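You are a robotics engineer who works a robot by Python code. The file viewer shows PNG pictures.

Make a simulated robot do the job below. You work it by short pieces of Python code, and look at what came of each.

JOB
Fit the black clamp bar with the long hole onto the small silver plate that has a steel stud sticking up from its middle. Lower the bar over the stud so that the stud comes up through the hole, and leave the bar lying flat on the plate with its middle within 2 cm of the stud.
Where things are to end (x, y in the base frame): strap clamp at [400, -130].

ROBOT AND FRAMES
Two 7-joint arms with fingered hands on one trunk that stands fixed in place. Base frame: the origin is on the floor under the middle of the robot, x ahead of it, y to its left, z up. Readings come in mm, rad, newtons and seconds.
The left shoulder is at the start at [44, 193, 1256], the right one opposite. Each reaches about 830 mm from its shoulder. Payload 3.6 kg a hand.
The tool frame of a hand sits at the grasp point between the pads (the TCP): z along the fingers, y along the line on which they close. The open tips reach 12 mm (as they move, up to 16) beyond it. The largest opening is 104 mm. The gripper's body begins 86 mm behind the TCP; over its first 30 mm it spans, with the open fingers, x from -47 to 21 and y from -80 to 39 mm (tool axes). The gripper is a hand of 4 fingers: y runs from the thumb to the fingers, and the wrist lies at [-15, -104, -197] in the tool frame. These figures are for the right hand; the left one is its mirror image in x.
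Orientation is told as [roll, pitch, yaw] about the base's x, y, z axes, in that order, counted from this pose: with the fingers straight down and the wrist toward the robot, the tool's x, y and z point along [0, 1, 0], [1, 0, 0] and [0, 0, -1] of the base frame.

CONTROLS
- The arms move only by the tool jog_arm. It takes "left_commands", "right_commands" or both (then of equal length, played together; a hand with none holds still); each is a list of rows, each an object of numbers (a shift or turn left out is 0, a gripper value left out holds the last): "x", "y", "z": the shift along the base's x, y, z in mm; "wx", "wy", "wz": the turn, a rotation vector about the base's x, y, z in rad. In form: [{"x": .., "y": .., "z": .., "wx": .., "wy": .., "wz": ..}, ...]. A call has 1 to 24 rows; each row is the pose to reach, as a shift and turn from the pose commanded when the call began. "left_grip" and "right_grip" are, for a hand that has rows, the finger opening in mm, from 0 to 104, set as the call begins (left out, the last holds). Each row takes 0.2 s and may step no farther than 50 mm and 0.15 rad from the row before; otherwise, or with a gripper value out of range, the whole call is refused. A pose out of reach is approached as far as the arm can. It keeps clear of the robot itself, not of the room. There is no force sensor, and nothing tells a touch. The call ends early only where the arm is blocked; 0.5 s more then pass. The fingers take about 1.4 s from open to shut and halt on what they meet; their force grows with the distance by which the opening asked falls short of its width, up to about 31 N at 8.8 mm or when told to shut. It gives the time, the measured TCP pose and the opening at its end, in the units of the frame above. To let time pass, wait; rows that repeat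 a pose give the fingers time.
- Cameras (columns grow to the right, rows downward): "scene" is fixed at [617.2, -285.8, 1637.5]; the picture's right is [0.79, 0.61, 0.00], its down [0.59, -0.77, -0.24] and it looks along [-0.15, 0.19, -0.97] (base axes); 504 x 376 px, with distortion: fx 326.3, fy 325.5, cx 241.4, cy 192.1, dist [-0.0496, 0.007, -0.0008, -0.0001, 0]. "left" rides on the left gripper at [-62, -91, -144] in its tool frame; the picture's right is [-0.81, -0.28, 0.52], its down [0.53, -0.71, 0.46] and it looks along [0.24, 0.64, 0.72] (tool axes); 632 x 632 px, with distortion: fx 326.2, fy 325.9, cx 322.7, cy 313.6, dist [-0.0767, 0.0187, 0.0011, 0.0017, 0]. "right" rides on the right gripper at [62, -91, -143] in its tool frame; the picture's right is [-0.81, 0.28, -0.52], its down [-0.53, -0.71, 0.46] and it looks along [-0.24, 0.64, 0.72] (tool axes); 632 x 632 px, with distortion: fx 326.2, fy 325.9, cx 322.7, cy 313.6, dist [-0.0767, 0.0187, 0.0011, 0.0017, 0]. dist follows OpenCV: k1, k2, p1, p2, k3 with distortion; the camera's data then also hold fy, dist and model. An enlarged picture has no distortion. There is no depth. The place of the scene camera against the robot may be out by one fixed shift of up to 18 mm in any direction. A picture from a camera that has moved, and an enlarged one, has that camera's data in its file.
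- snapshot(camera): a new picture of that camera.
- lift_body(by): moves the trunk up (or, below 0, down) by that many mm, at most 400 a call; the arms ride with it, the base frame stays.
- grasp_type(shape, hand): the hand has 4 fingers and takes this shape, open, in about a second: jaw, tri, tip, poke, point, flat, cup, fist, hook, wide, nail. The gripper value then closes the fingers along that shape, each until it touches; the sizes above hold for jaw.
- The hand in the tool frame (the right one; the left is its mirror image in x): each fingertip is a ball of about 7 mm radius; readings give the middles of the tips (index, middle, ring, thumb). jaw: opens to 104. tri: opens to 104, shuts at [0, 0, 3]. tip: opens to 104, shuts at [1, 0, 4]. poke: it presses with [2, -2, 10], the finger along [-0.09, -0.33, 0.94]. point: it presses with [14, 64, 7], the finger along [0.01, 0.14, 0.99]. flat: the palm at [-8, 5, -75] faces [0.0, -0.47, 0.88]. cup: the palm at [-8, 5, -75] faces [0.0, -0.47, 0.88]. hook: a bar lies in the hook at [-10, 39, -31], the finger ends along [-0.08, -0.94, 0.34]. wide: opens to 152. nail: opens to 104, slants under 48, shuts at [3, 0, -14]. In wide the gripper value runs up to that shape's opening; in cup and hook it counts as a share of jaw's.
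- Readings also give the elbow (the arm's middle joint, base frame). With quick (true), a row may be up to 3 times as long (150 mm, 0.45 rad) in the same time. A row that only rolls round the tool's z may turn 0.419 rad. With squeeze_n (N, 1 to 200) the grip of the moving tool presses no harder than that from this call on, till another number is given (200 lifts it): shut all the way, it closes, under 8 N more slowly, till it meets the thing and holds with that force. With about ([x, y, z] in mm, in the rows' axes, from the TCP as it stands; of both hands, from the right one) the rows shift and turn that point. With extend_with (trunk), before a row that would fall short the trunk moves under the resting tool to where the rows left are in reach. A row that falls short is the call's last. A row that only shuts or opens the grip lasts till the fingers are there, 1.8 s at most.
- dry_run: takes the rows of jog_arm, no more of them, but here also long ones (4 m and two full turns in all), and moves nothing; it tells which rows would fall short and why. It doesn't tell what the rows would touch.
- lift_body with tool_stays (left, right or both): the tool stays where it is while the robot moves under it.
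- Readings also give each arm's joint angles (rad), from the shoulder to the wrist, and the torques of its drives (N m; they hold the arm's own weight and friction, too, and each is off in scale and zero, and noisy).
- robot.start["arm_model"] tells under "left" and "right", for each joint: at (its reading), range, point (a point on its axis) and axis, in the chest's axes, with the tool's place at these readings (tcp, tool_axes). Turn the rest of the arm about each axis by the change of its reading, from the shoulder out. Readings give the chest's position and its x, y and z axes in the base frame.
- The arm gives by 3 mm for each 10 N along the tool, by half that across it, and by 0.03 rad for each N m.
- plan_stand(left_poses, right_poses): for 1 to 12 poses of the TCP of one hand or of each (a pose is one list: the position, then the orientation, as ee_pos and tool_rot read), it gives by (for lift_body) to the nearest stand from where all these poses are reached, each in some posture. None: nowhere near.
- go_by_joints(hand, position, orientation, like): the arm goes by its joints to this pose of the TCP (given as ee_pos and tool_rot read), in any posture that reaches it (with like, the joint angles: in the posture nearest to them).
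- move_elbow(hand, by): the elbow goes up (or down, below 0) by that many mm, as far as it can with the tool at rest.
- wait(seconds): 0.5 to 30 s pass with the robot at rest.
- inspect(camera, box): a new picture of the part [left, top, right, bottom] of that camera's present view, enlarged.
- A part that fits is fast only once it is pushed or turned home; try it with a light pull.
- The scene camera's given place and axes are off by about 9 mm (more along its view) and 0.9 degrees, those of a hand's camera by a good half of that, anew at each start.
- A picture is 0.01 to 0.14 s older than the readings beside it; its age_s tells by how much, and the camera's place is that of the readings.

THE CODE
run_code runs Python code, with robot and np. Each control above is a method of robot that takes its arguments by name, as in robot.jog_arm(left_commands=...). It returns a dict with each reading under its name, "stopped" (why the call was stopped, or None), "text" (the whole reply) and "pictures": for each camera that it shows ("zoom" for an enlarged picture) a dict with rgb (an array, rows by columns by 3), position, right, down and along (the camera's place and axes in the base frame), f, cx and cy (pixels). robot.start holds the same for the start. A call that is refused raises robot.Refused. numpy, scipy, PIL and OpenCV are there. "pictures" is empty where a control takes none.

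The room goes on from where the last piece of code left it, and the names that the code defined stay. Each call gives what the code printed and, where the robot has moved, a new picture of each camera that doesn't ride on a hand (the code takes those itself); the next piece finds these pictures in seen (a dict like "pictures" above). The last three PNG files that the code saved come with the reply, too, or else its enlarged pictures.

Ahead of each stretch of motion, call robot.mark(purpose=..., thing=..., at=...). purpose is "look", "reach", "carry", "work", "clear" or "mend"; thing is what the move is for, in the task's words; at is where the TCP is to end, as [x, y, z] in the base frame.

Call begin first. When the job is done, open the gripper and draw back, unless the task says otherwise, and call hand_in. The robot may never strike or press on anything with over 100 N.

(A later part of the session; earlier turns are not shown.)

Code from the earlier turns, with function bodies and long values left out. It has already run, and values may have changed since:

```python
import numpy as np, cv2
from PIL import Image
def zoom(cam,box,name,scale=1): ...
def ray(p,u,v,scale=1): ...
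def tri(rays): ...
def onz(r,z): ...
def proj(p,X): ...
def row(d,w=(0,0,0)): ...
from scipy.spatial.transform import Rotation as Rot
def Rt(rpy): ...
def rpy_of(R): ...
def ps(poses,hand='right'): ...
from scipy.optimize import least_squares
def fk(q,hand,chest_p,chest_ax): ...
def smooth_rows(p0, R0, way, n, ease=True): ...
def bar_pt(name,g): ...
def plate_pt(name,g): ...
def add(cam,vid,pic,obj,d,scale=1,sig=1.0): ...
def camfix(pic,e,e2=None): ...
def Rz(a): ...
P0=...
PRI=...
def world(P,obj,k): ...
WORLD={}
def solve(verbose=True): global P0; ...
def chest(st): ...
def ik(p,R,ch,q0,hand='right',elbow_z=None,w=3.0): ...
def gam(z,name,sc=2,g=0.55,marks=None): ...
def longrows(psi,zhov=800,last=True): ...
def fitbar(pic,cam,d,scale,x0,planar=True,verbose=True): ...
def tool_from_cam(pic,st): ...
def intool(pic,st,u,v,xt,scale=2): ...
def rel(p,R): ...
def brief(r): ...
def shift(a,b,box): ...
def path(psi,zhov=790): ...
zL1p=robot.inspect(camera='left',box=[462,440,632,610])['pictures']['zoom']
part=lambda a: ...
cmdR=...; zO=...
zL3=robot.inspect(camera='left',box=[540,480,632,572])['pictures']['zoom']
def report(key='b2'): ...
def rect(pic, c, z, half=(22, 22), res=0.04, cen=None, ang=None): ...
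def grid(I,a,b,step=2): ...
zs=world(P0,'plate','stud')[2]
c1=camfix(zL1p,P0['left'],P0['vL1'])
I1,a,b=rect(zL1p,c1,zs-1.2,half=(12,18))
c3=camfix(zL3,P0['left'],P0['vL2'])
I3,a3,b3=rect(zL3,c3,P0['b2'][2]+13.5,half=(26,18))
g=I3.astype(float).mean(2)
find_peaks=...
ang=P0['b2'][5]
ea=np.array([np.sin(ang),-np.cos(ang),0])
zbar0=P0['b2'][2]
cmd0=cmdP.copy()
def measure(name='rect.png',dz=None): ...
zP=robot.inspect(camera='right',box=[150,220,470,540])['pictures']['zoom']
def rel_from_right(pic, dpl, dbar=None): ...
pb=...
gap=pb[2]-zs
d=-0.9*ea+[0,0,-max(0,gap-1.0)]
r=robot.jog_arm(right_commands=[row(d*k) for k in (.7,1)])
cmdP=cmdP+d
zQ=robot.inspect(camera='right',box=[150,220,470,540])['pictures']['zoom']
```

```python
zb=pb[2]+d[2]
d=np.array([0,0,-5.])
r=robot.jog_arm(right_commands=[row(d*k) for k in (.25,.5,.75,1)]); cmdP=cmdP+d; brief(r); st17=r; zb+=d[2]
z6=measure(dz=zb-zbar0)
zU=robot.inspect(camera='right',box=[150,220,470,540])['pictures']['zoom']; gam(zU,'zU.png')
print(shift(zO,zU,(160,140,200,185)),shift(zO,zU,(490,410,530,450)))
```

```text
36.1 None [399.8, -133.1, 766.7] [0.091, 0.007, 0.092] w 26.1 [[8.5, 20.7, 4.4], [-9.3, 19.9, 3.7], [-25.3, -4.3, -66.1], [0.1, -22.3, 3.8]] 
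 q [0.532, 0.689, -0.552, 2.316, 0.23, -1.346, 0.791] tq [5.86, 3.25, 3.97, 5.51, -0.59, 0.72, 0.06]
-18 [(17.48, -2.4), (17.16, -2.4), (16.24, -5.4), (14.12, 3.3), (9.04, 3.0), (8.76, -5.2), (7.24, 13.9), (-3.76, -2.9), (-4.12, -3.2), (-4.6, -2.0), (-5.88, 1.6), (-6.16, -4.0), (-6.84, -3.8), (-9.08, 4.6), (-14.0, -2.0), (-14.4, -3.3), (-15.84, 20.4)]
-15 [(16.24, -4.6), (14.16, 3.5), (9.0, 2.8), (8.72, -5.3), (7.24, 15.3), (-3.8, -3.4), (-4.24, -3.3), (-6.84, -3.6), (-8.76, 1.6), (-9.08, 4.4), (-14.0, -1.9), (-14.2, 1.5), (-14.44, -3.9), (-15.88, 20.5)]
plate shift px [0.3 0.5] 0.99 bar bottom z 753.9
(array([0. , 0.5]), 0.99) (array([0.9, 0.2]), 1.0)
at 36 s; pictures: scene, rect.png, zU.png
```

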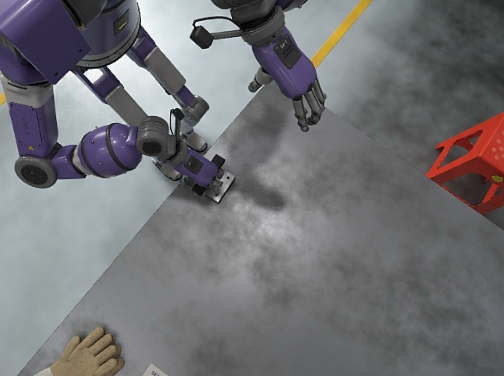

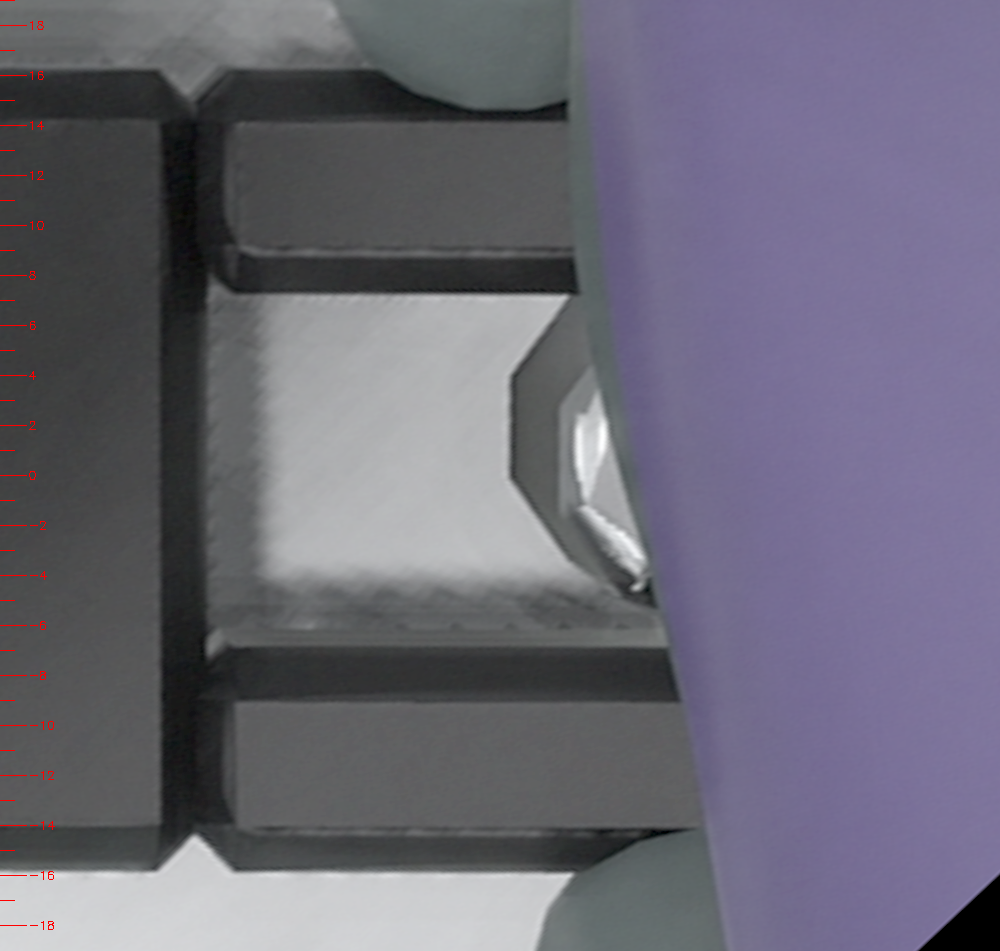

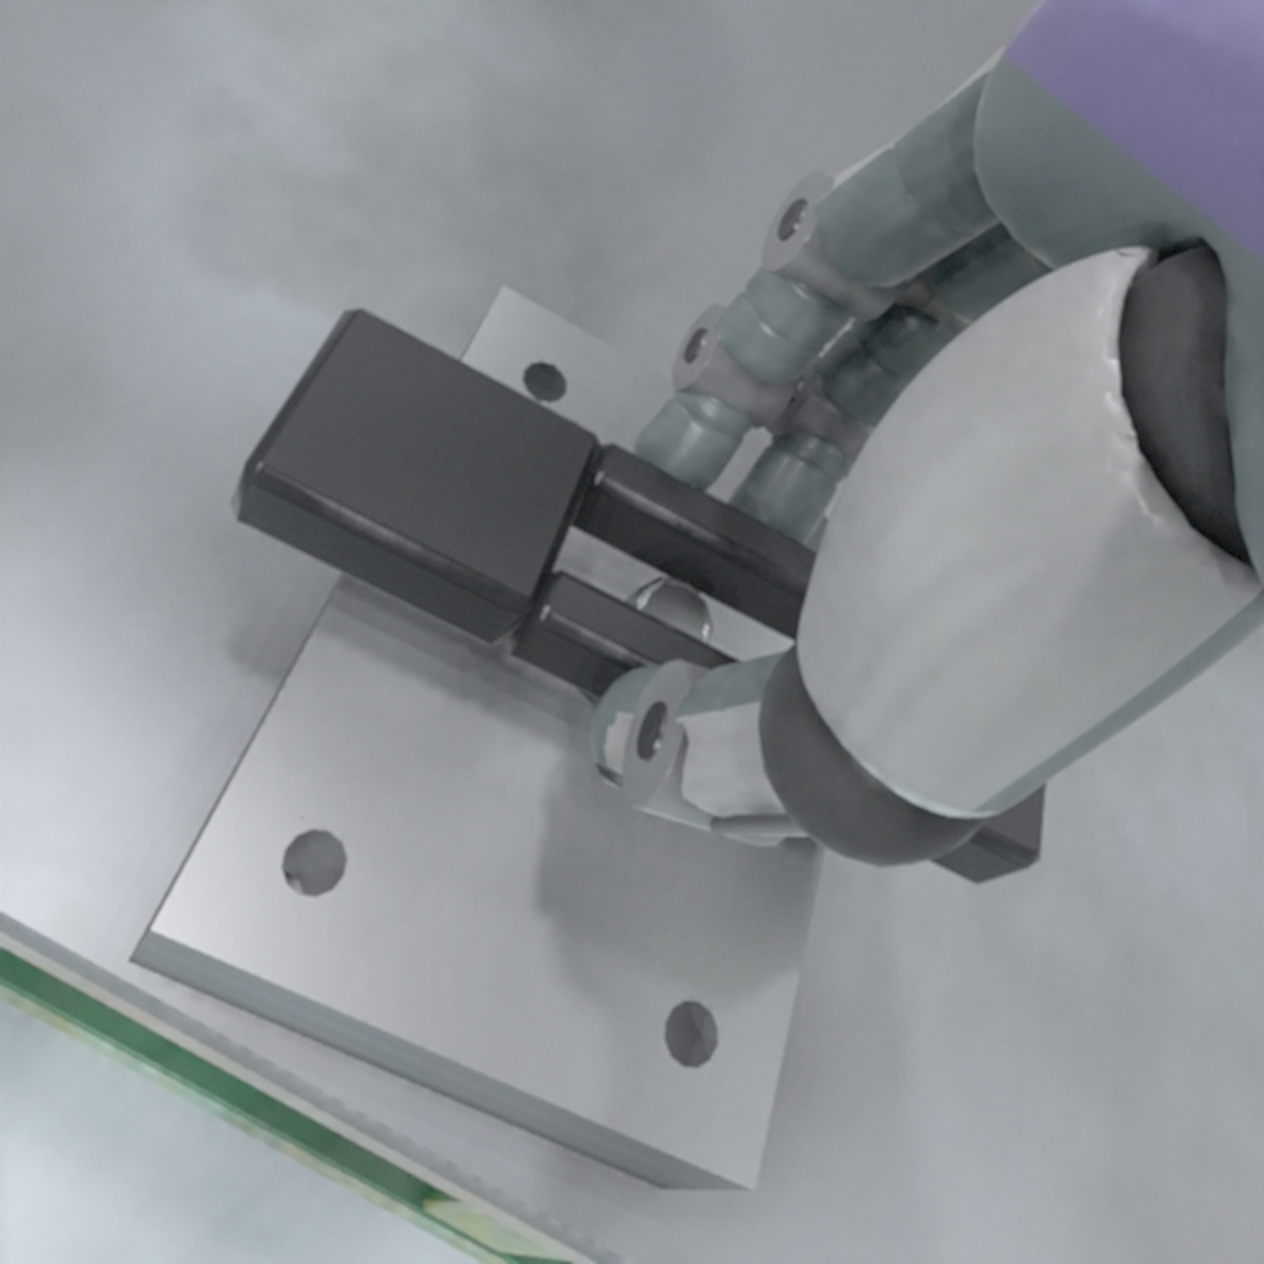

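```python
pb=rel_from_right(zU,dict(cfl=(504,285),hfl=(545,382),cnl=(151,931),cnr=(753,1190),hnl=(314.5,862.5),hnr=(691.5,1034),bnl=(131,960),bnr=(663,1189)))
zp=P0['zt'][0]+P0['pg'][2]; print('depth in',zs-pb[2],'to go',pb[2]-zp)
if zs-pb[2]>3:
    d=np.array([0,0,-(pb[2]-zp)-0.3])
    robot.mark(purpose='carry',thing='black clamp bar',at=(cmdP+d).round(0).tolist())
    r=robot.jog_arm(right_commands=[row(d*k) for k in (.1,.25,.42,.6,.76,.88,.96,1)]); cmdP=cmdP+d; brief(r); st18=r; zb=pb[2]+d[2]
    z7=measure(dz=zb-zbar0)
    zV=robot.inspect(camera='right',box=[150,220,470,540])['pictures']['zoom']; gam(zV,'zV.png')
    print(shift(zO,zV,(160,140,200,185)),shift(zO,zV,(490,410,530,450)))
```

```text
bar [ 398.205 -131.494  754.009] [0.014 0.013 1.672] stud top in bar frame [-1.685  0.303  3.836] rms 0.7983099121123889
depth in 3.861334261486377 to go 21.175088431310428
37.8 None [398.8, -131.8, 745.5] [0.089, 0.005, 0.093] w 26.0 [[8.5, 20.7, 4.4], [-9.3, 19.9, 3.7], [-25.3, -4.3, -66.1], [0.1, -22.3, 3.8]] 
 q [0.504, 0.677, -0.565, 2.262, 0.194, -1.276, 0.787] tq [5.13, 3.3, 3.54, 5.12, -0.47, 0.51, 0.05]
-18 [(16.4, -4.2), (16.2, -3.6), (14.04, 2.1), (8.92, 2.9), (8.64, -4.9), (7.16, 13.1), (6.84, -1.9), (-5.76, -4.6), (-6.12, -5.5), (-6.96, -2.5), (-9.24, 3.8), (-14.12, -2.3), (-14.56, -3.2), (-16.0, 22.2)]
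-15 [(16.08, -2.6), (14.0, 3.0), (8.92, 2.9), (8.6, -5.1), (7.12, 14.2), (-5.72, -4.8), (-6.16, -7.2), (-6.96, -2.5), (-8.84, 1.6), (-9.24, 3.2), (-14.12, -1.8), (-14.56, -4.3), (-16.0, 22.4)]
plate shift px [-0.3  0.1] 1.0 bar bottom z 732.5
(array([ 0.4, -0.4]), 0.99) (array([-0.8,  1.8]), 0.99)
at 38 s; pictures: scene, rect.png, zV.png
```

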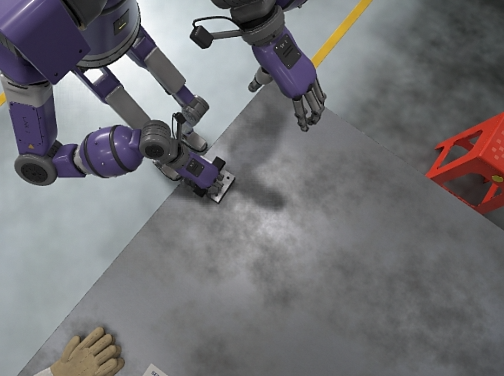

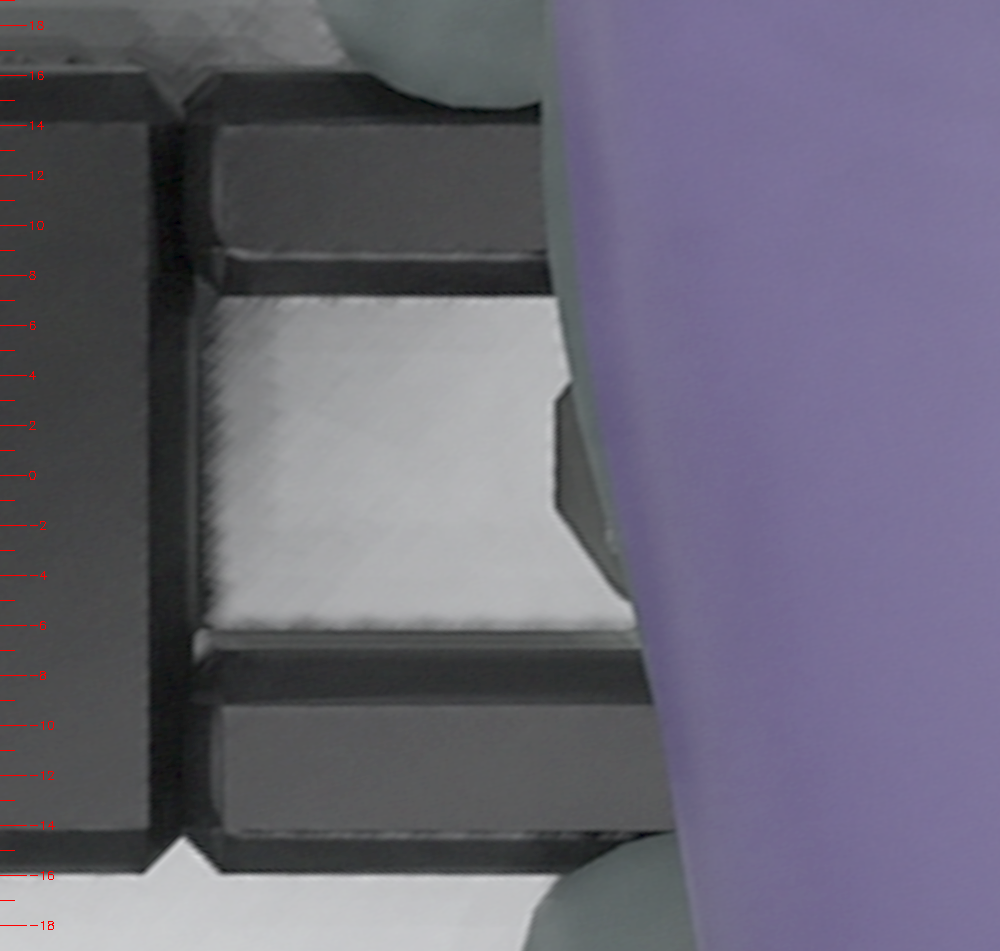

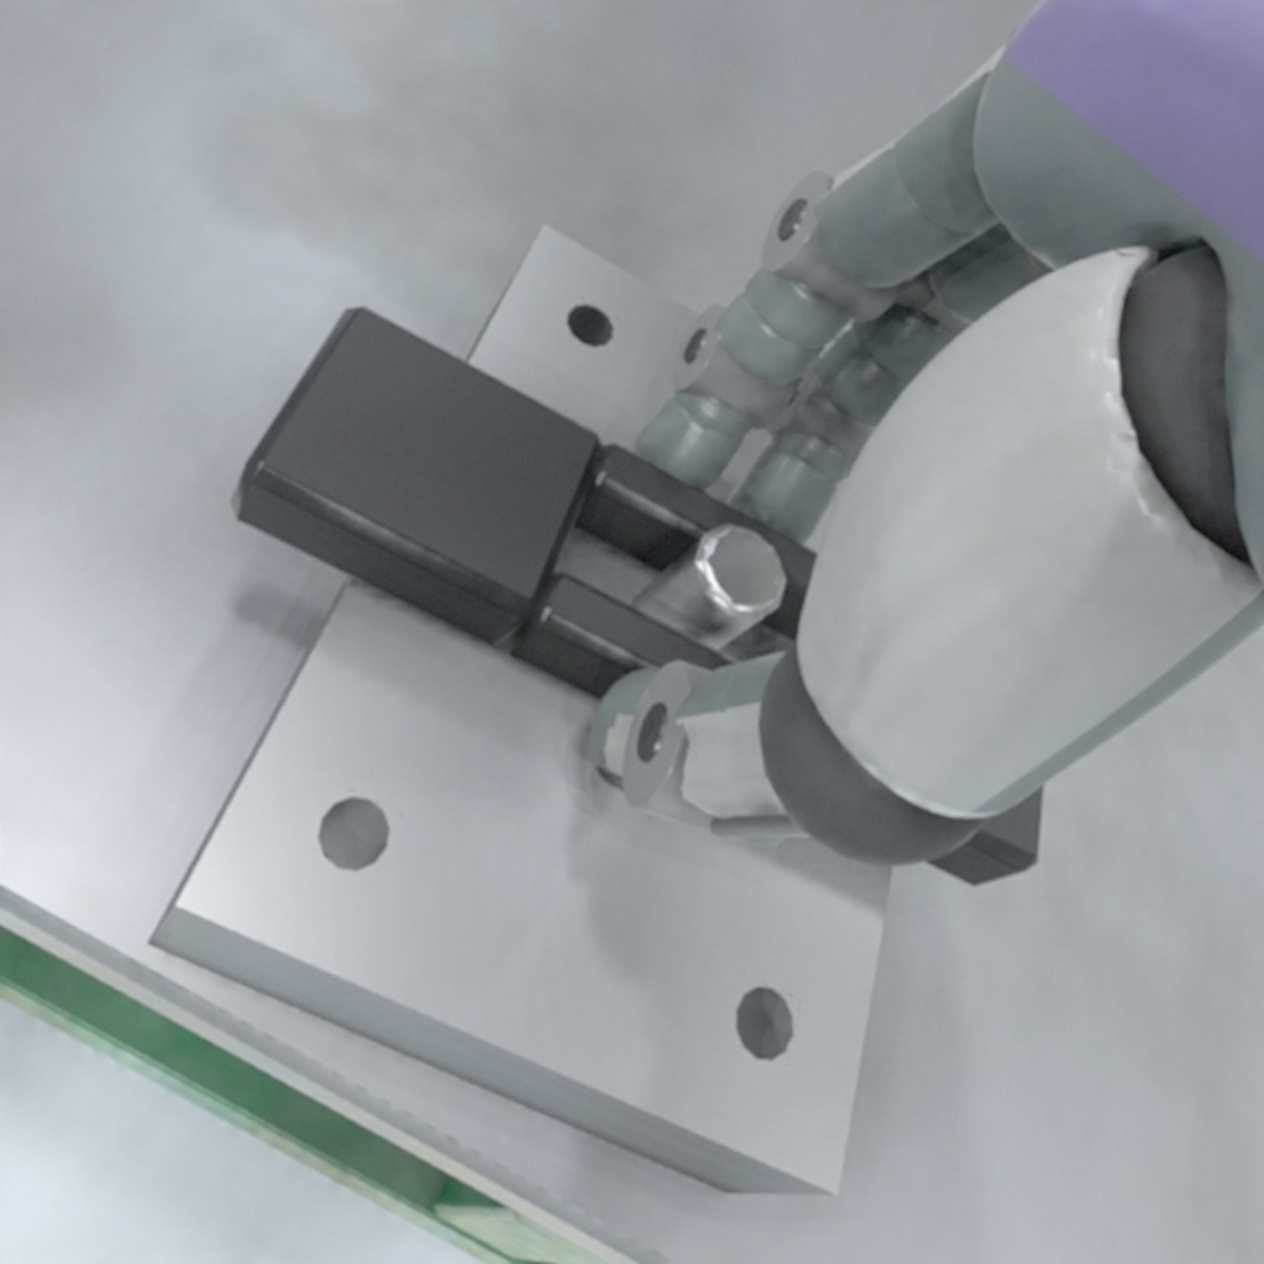

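```python
pb=rel_from_right(zV,dict(cfl=(545,226),hfl=(590.5,325),cnl=(175,906),cnr=(837,1193),hnl=(354,833.5),hnr=(765,1023),bnl=(149,942),bnr=(725,1192)))
print('above plate',pb[2]-zp)
if pb[2]-zp<1.2:
    end=cmdP+[-10,-70,125]
    robot.mark(purpose='clear',thing='black clamp bar',at=end.round(0).tolist())
    r=robot.jog_arm(right_commands=[row([0,0,0])],right_grip=56); brief(r)
    if r['right_gripper_width']>42:
        rows=smooth_rows(cmdP,cmdR,[(cmdP+[0,0,45],cmdR),(end,cmdR)],8)
        t=robot.dry_run(right_commands=rows)['text'];print(t)
        if 'every row is in reach' in t:
            r=robot.jog_arm(right_commands=rows); cmdP=end; brief(r)
    zE=robot.inspect(camera='scene',box=[168,145,252,208])['pictures']['zoom']; gam(zE,'zE.png')
    zF=robot.inspect(camera='left',box=[462,440,632,610])['pictures']['zoom']; gam(zF,'zF.png',1)
    RE=robot.snapshot(camera='right')['pictures']['right']; gam(RE,'r.png',2,0.8)
```

```text
bar [ 398.241 -130.925  733.405] [0.01  0.014 1.672] stud top in bar frame [-2.539  0.592 24.428] rms 1.2479232943137766
above plate 0.5705154375451684
39.3 None [399.5, -133.1, 744.4] [0.09, 0.007, 0.092] w 54.5 [[9.4, 32.9, 3.7], [-9.5, 35.1, 4.1], [-24.8, -7.3, -55.7], [-0.3, -35.6, 2.4]] 
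 q [0.504, 0.677, -0.567, 2.26, 0.194, -1.276, 0.785] tq [5.58, 3.89, 3.65, 5.35, -0.39, 0.46, 0.04]
max step 24.2 mm 0.000 rad
right hand would fall short: row 7, 8 (row 7: joint 4 at its end (1 is at the shoulder); short by 10.0 mm and 0.0 rad; the last pose is in reach with the trunk moved by 50.0 mm; with extend_with the robot looks for a place from which the rows are in reach)
right fingertips at the last pose, as now bent (base frame): [[422.0, -190.0, 866.0], [424.0, -208.0, 864.0], [385.0, -233.0, 923.0], [353.0, -206.0, 867.0]]
at 39 s; pictures: scene, zE.png, zF.png, r.png
```

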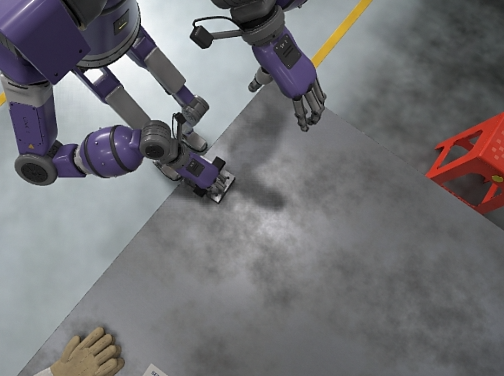

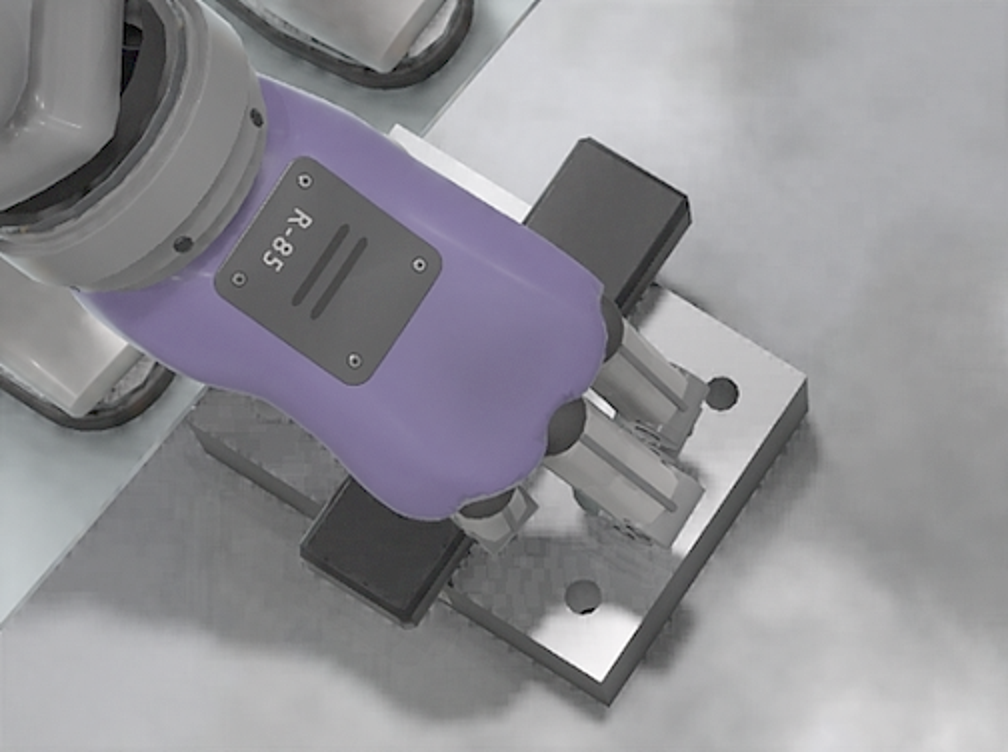

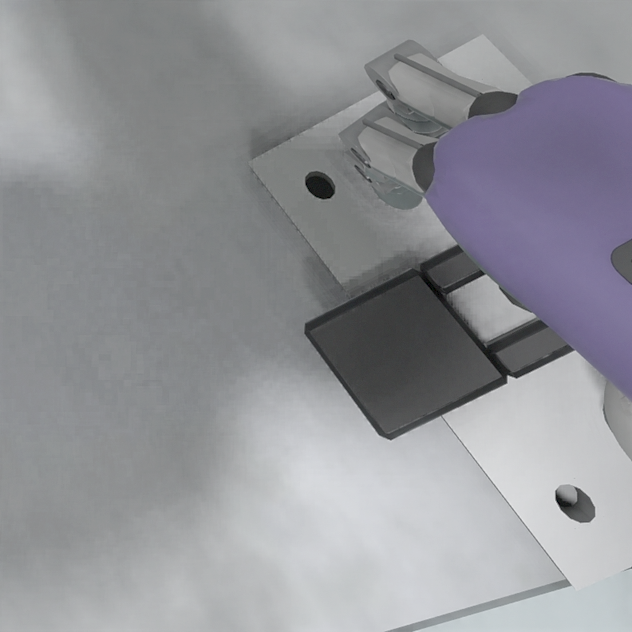

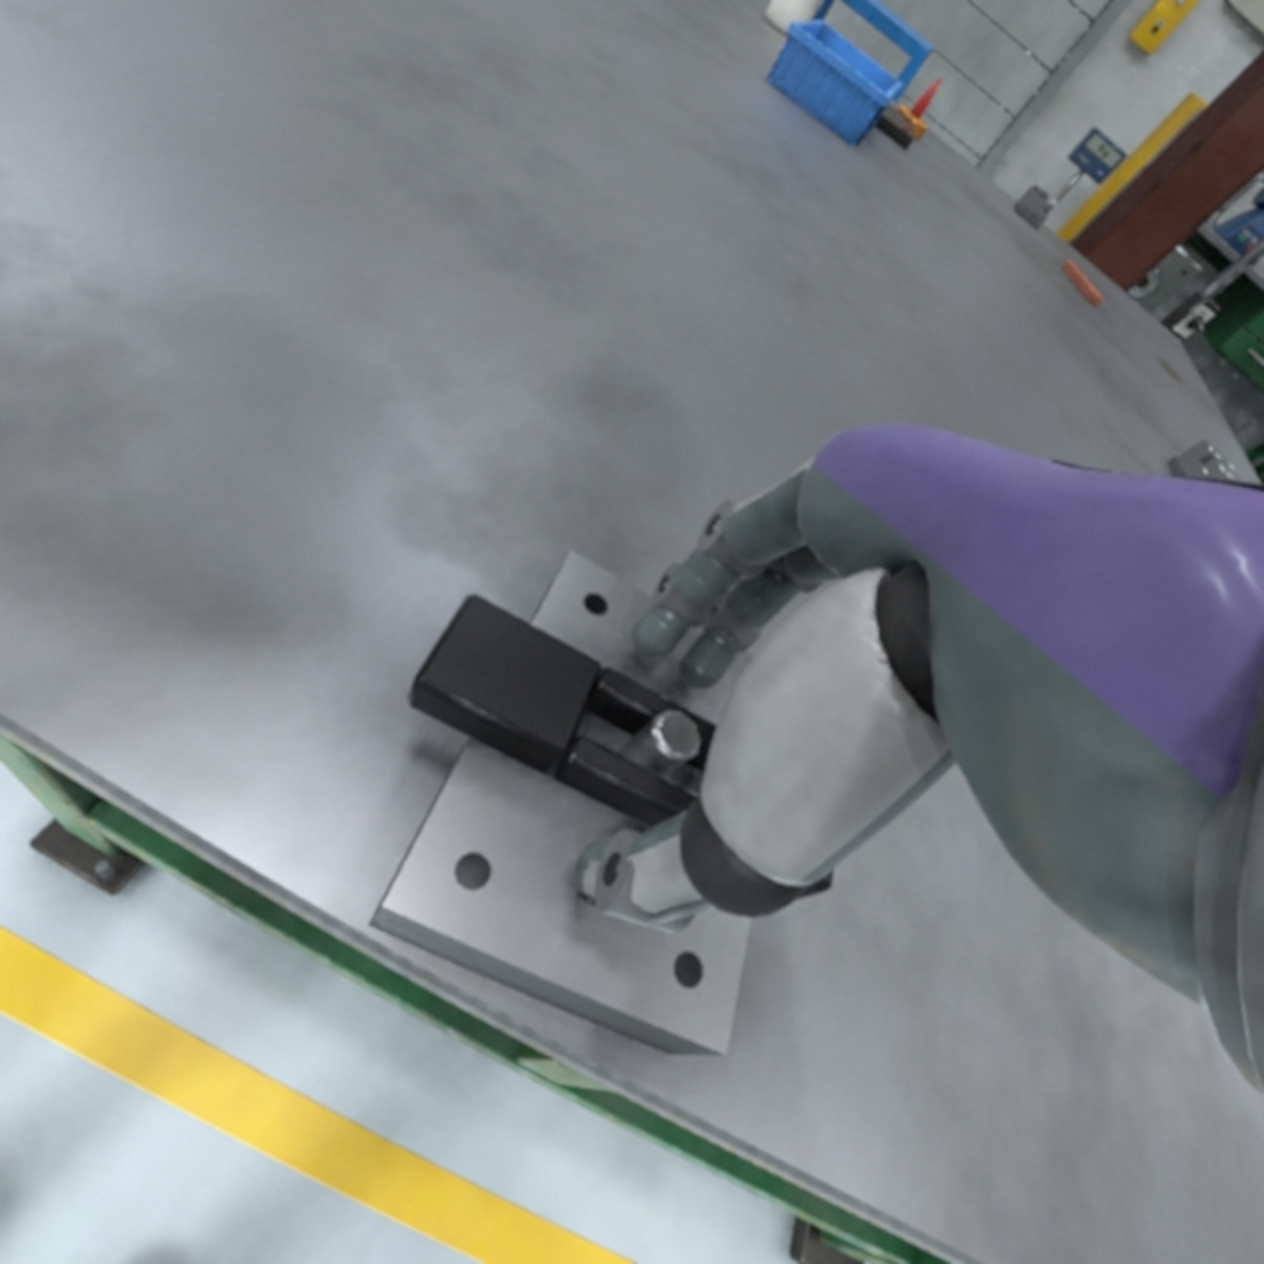

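```python
end=np.array([425,-290,860.])
rows=smooth_rows(cmdP,cmdR,[(cmdP+[0,0,40],cmdR),(cmdP+[10,-50,88],cmdR),(end,cmdR)],10)
t=robot.dry_run(right_commands=rows)['text'];print(t)
if 'every row is in reach' in t:
    robot.mark(purpose='clear',thing='black clamp bar',at=end.tolist())
    r=robot.jog_arm(right_commands=rows); cmdP=end; brief(r)
    zE=robot.inspect(camera='scene',box=[168,145,252,208])['pictures']['zoom']; gam(zE,'zE.png')
    RE=robot.snapshot(camera='right')['pictures']['right']
    uv=proj(camfix(RE,P0['right']),world(P0,'plate','stud')-[0,0,20]); print(uv)
    x0=int(np.clip(uv[0]-100,0,432));y0=int(np.clip(uv[1]-100,0,432))
    zW=robot.inspect(camera='right',box=[x0,y0,x0+200,y0+200])['pictures']['zoom']; gam(zW,'zW.png')
```

```text
max step 30.1 mm 0.000 rad
every row is in reach
right fingertips at the last pose, as now bent (base frame): [[457.0, -277.0, 858.0], [460.0, -295.0, 856.0], [420.0, -320.0, 915.0], [388.0, -293.0, 859.0]]
41.8 None [424.5, -289.9, 862.4] [0.092, 0.007, 0.092] w 54.5 [[9.4, 32.9, 3.7], [-9.5, 35.1, 4.1], [-24.8, -7.3, -55.7], [-0.3, -35.6, 2.4]] 
 q [0.314, 1.133, 0.079, 2.29, 0.895, -1.157, 0.59] tq [5.28, 9.43, 6.18, 3.02, -0.38, 0.52, 0.08]
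[ 68.6 348.3]
at 42 s; pictures: scene, zE.png, zW.png
```

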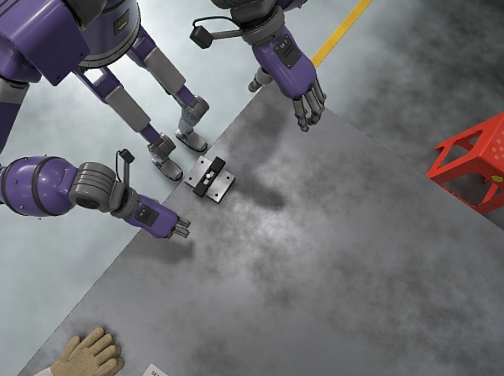

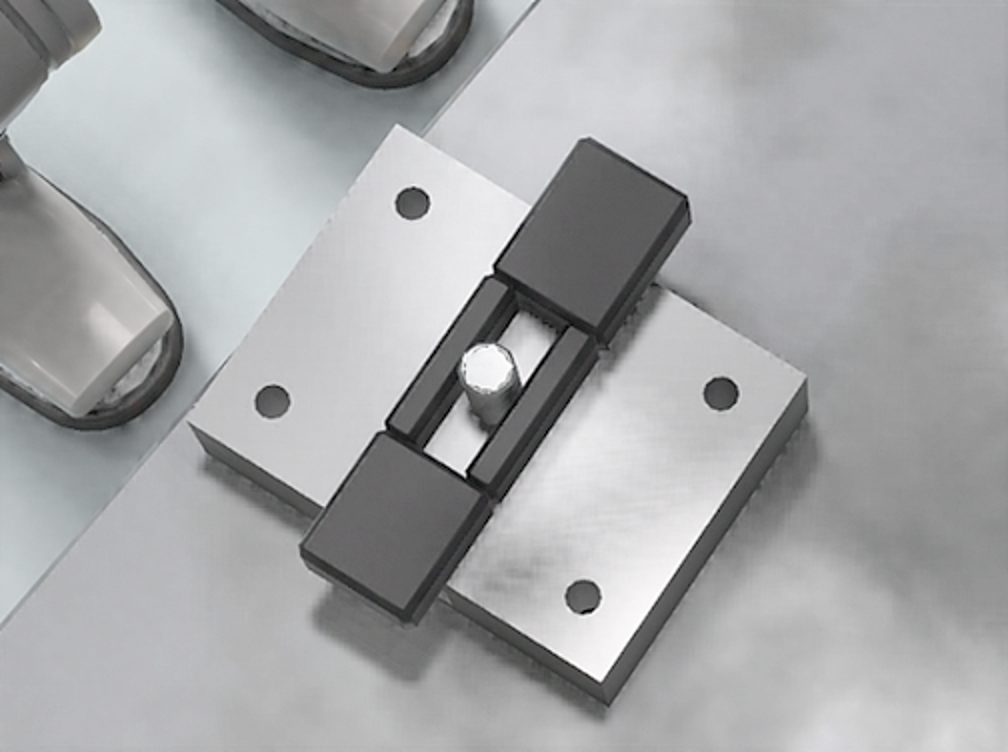

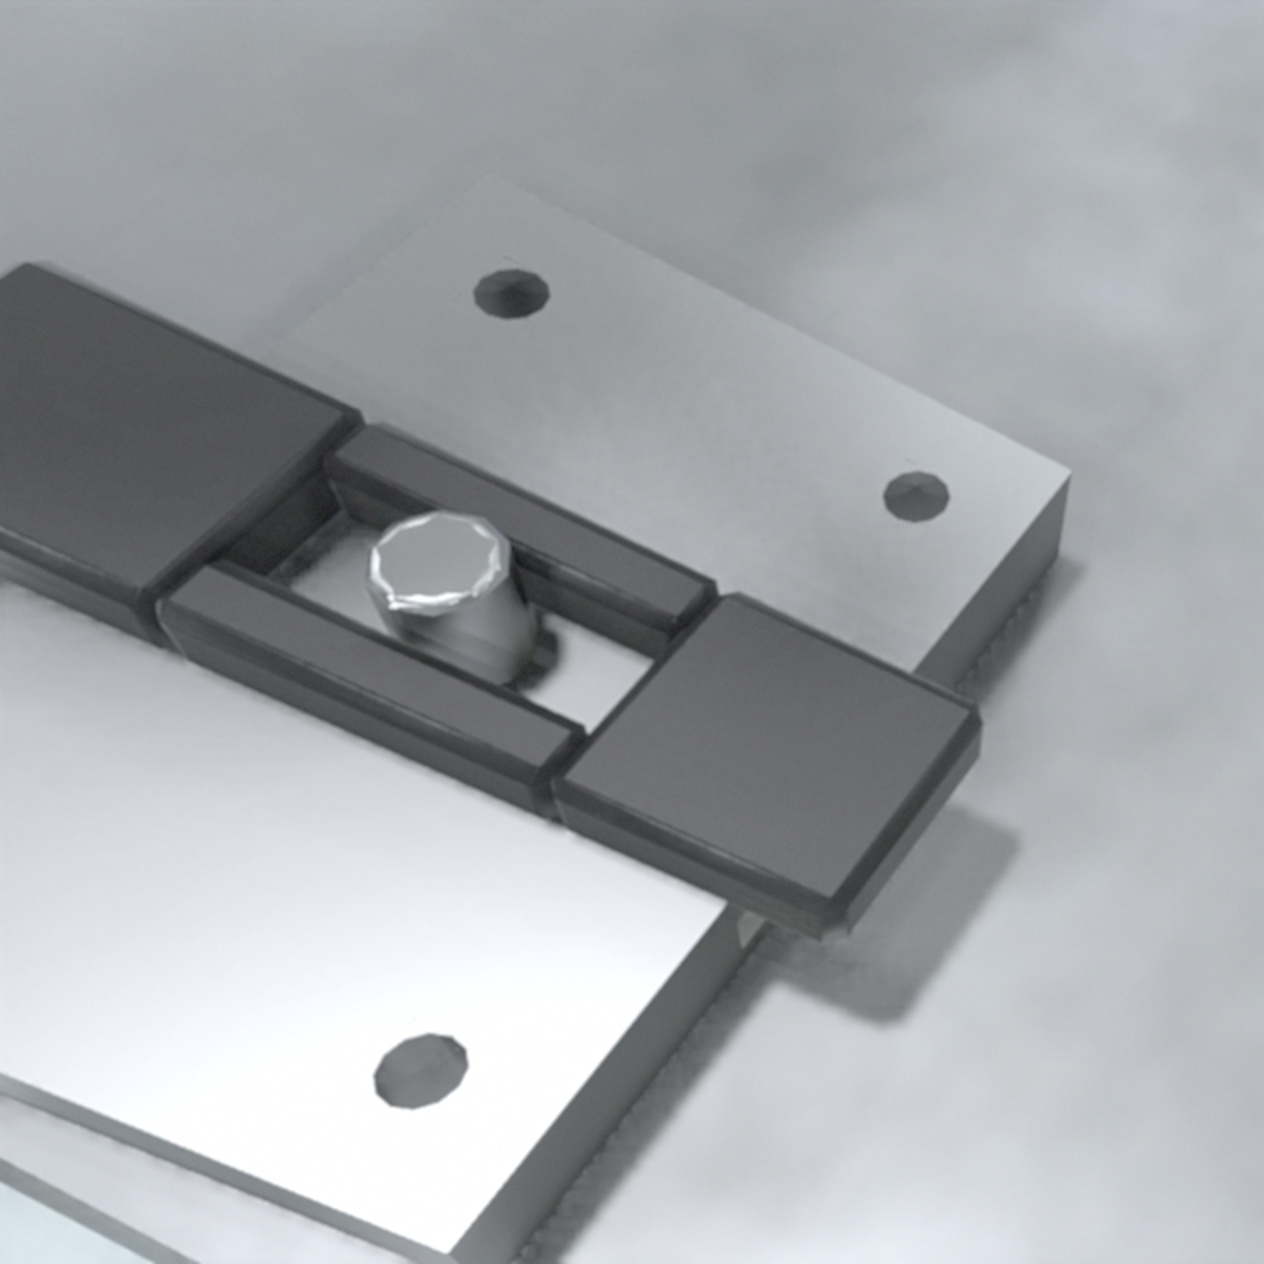

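```python
P0['b3']=np.array([398,-131,733,0,0,1.672])
WORLD['b3']=lambda P,k:P['b3'][:3]+Rot.from_euler('xyz',P['b3'][3:]).as_matrix()@bar_pt(k,P['bg'])
add('right','R6',zW,'b3',dict(FR=(27,264),fR=(343,412),fL=(140,589),gR=(370,428),gr=(335,458),mR=(707,582),mr=(677,617),gl=(207,566),gL=(169,599),ml=(574,731),mL=(538,767),nR=(736,597),nL=(564,780),NR=(969,711),NL=(831,898)),2,1.2)
add('right','R6',zW,'plate',dict(hfl=(511.5,293.5),hfr=(916.5,496.5),hnr=(421,1071),cfr=(1071,470),cnr=(449,1253),stud=(440,557)),2,1.0)
add('scene','S',zE,'b3',dict(FL=(584,141),FR=(684,198),NL=(304,547),NR=(402,610),fL=(498,268),fR=(597,329),nL=(384,435),nR=(483,496)),2,1.2)
P0['vR6']=np.zeros(6);PRI['vR6']=np.array([.9,.9,.9,2,2,2])
sol=solve(False); report('b3')
print('tilt deg',np.degrees(P0['b3'][3:5]),'bar bottom over plate top',P0['b3'][2]-P0['zt'][0]-P0['pg'][2])
```

```text
stud top [ 398.14 -133.22  757.91] bar [ 397.71 -131.17  733.95] world offset stud-bar [ 0.43 -2.05 23.96] in bar frame [-2.1  -0.11 23.96]
tilt deg [0.3 0. ] bar bottom over plate top 0.9613245836327344
at 42 s; pictures: none, as the robot has not moved
```

```python
cR=camfix(RE,P0['right'],P0['vR6'])
Xe=np.r_[P0['plate'][:2],P0['zt'][0]+P0['pg'][2]]+Rz(P0['plate'][2])@np.array([-14,-40,0])
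uv=proj(cR,Xe); x0,y0=int(uv[0]-45),int(uv[1]-50)
zX=robot.inspect(camera='right',box=[x0,y0,x0+90,y0+90])['pictures']['zoom']; gam(zX,'zX.png',2,0.5)
zY=robot.inspect(camera='left',box=[527,490,632,595])['pictures']['zoom']; gam(zY,'zY.png',2)
```

```text
at 42 s; pictures: zX.png, zY.png
```

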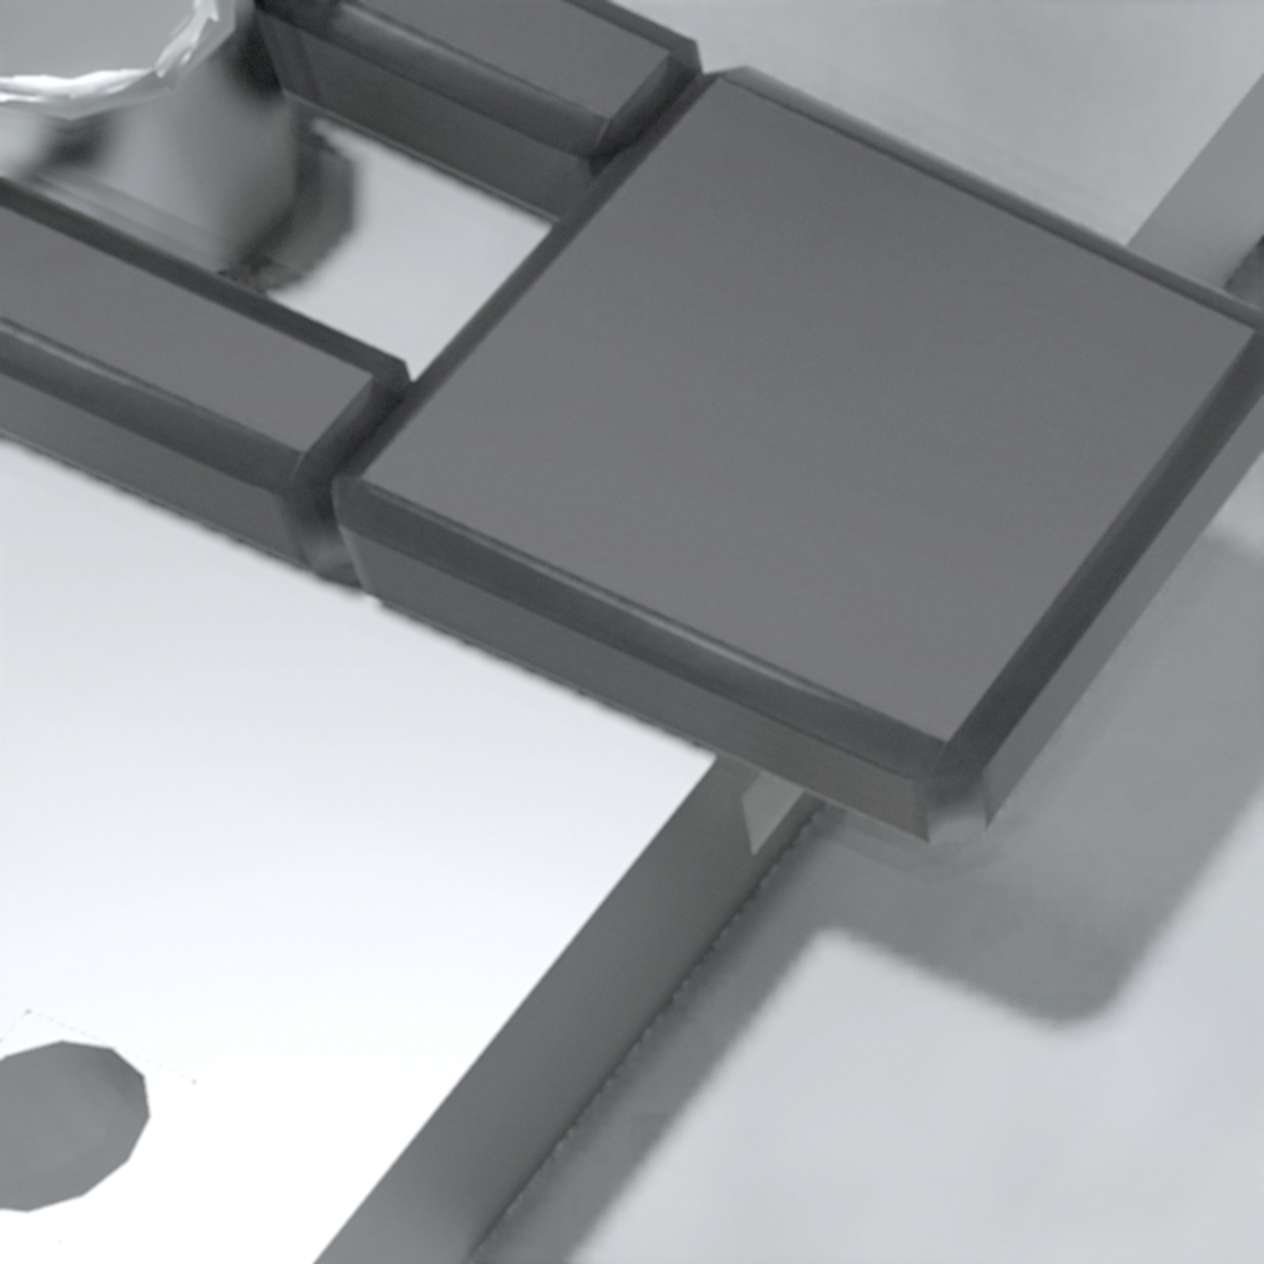

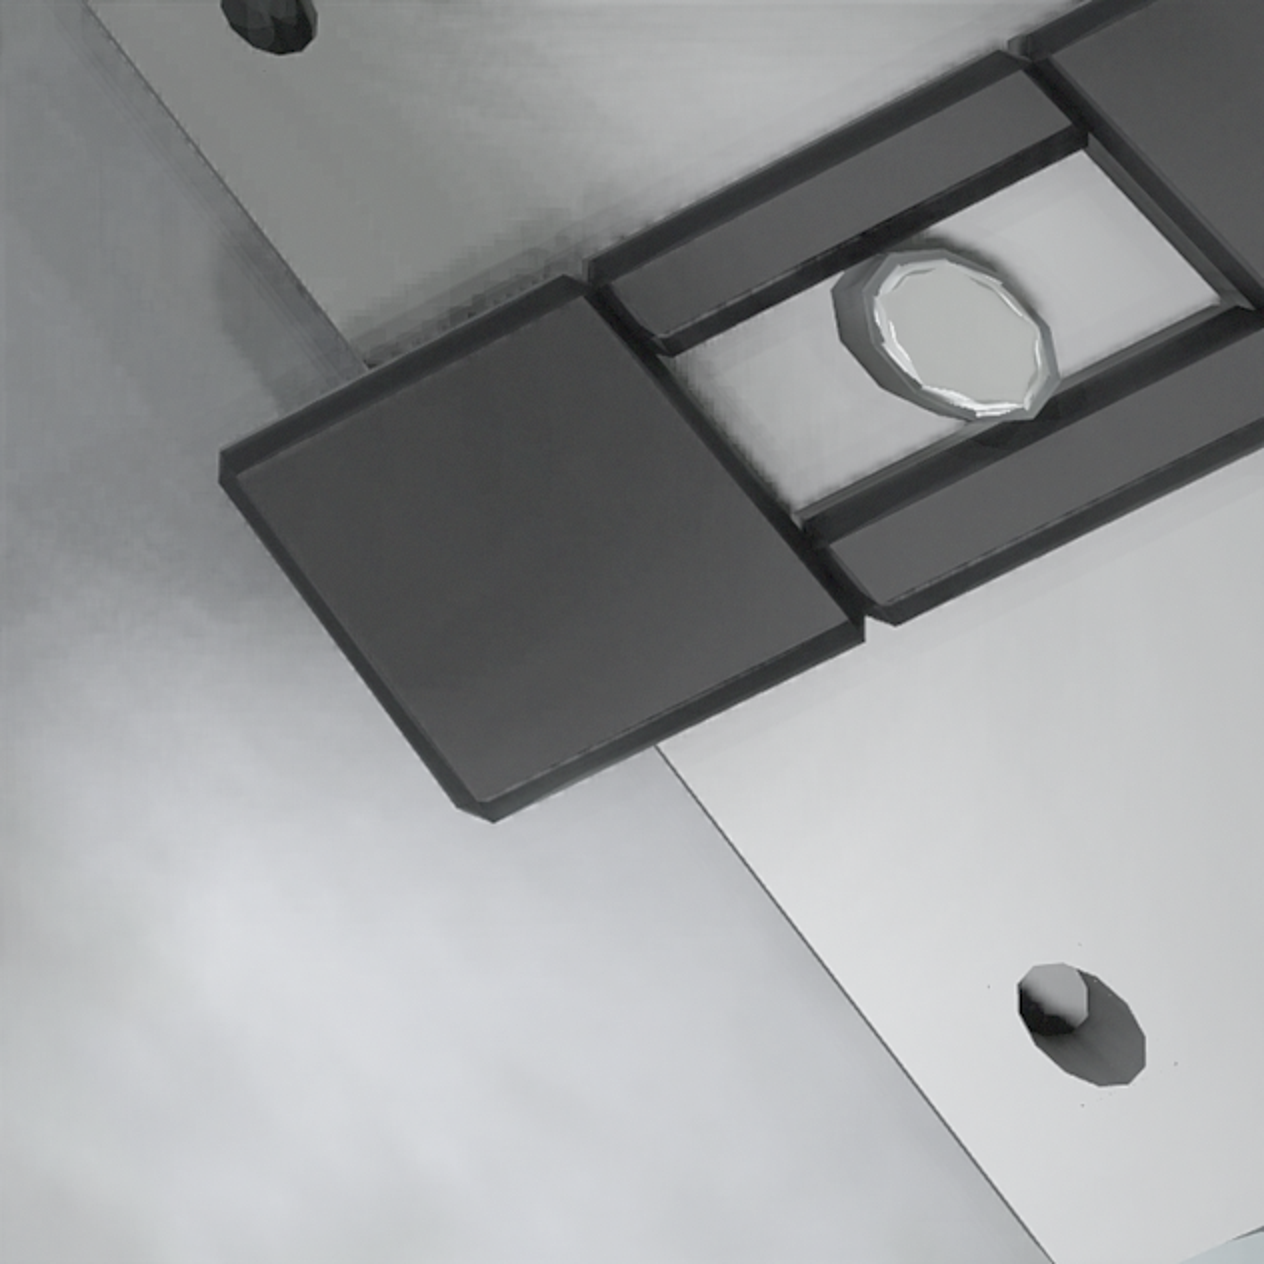

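Request:
hand_in()

```text
Handed in.
```

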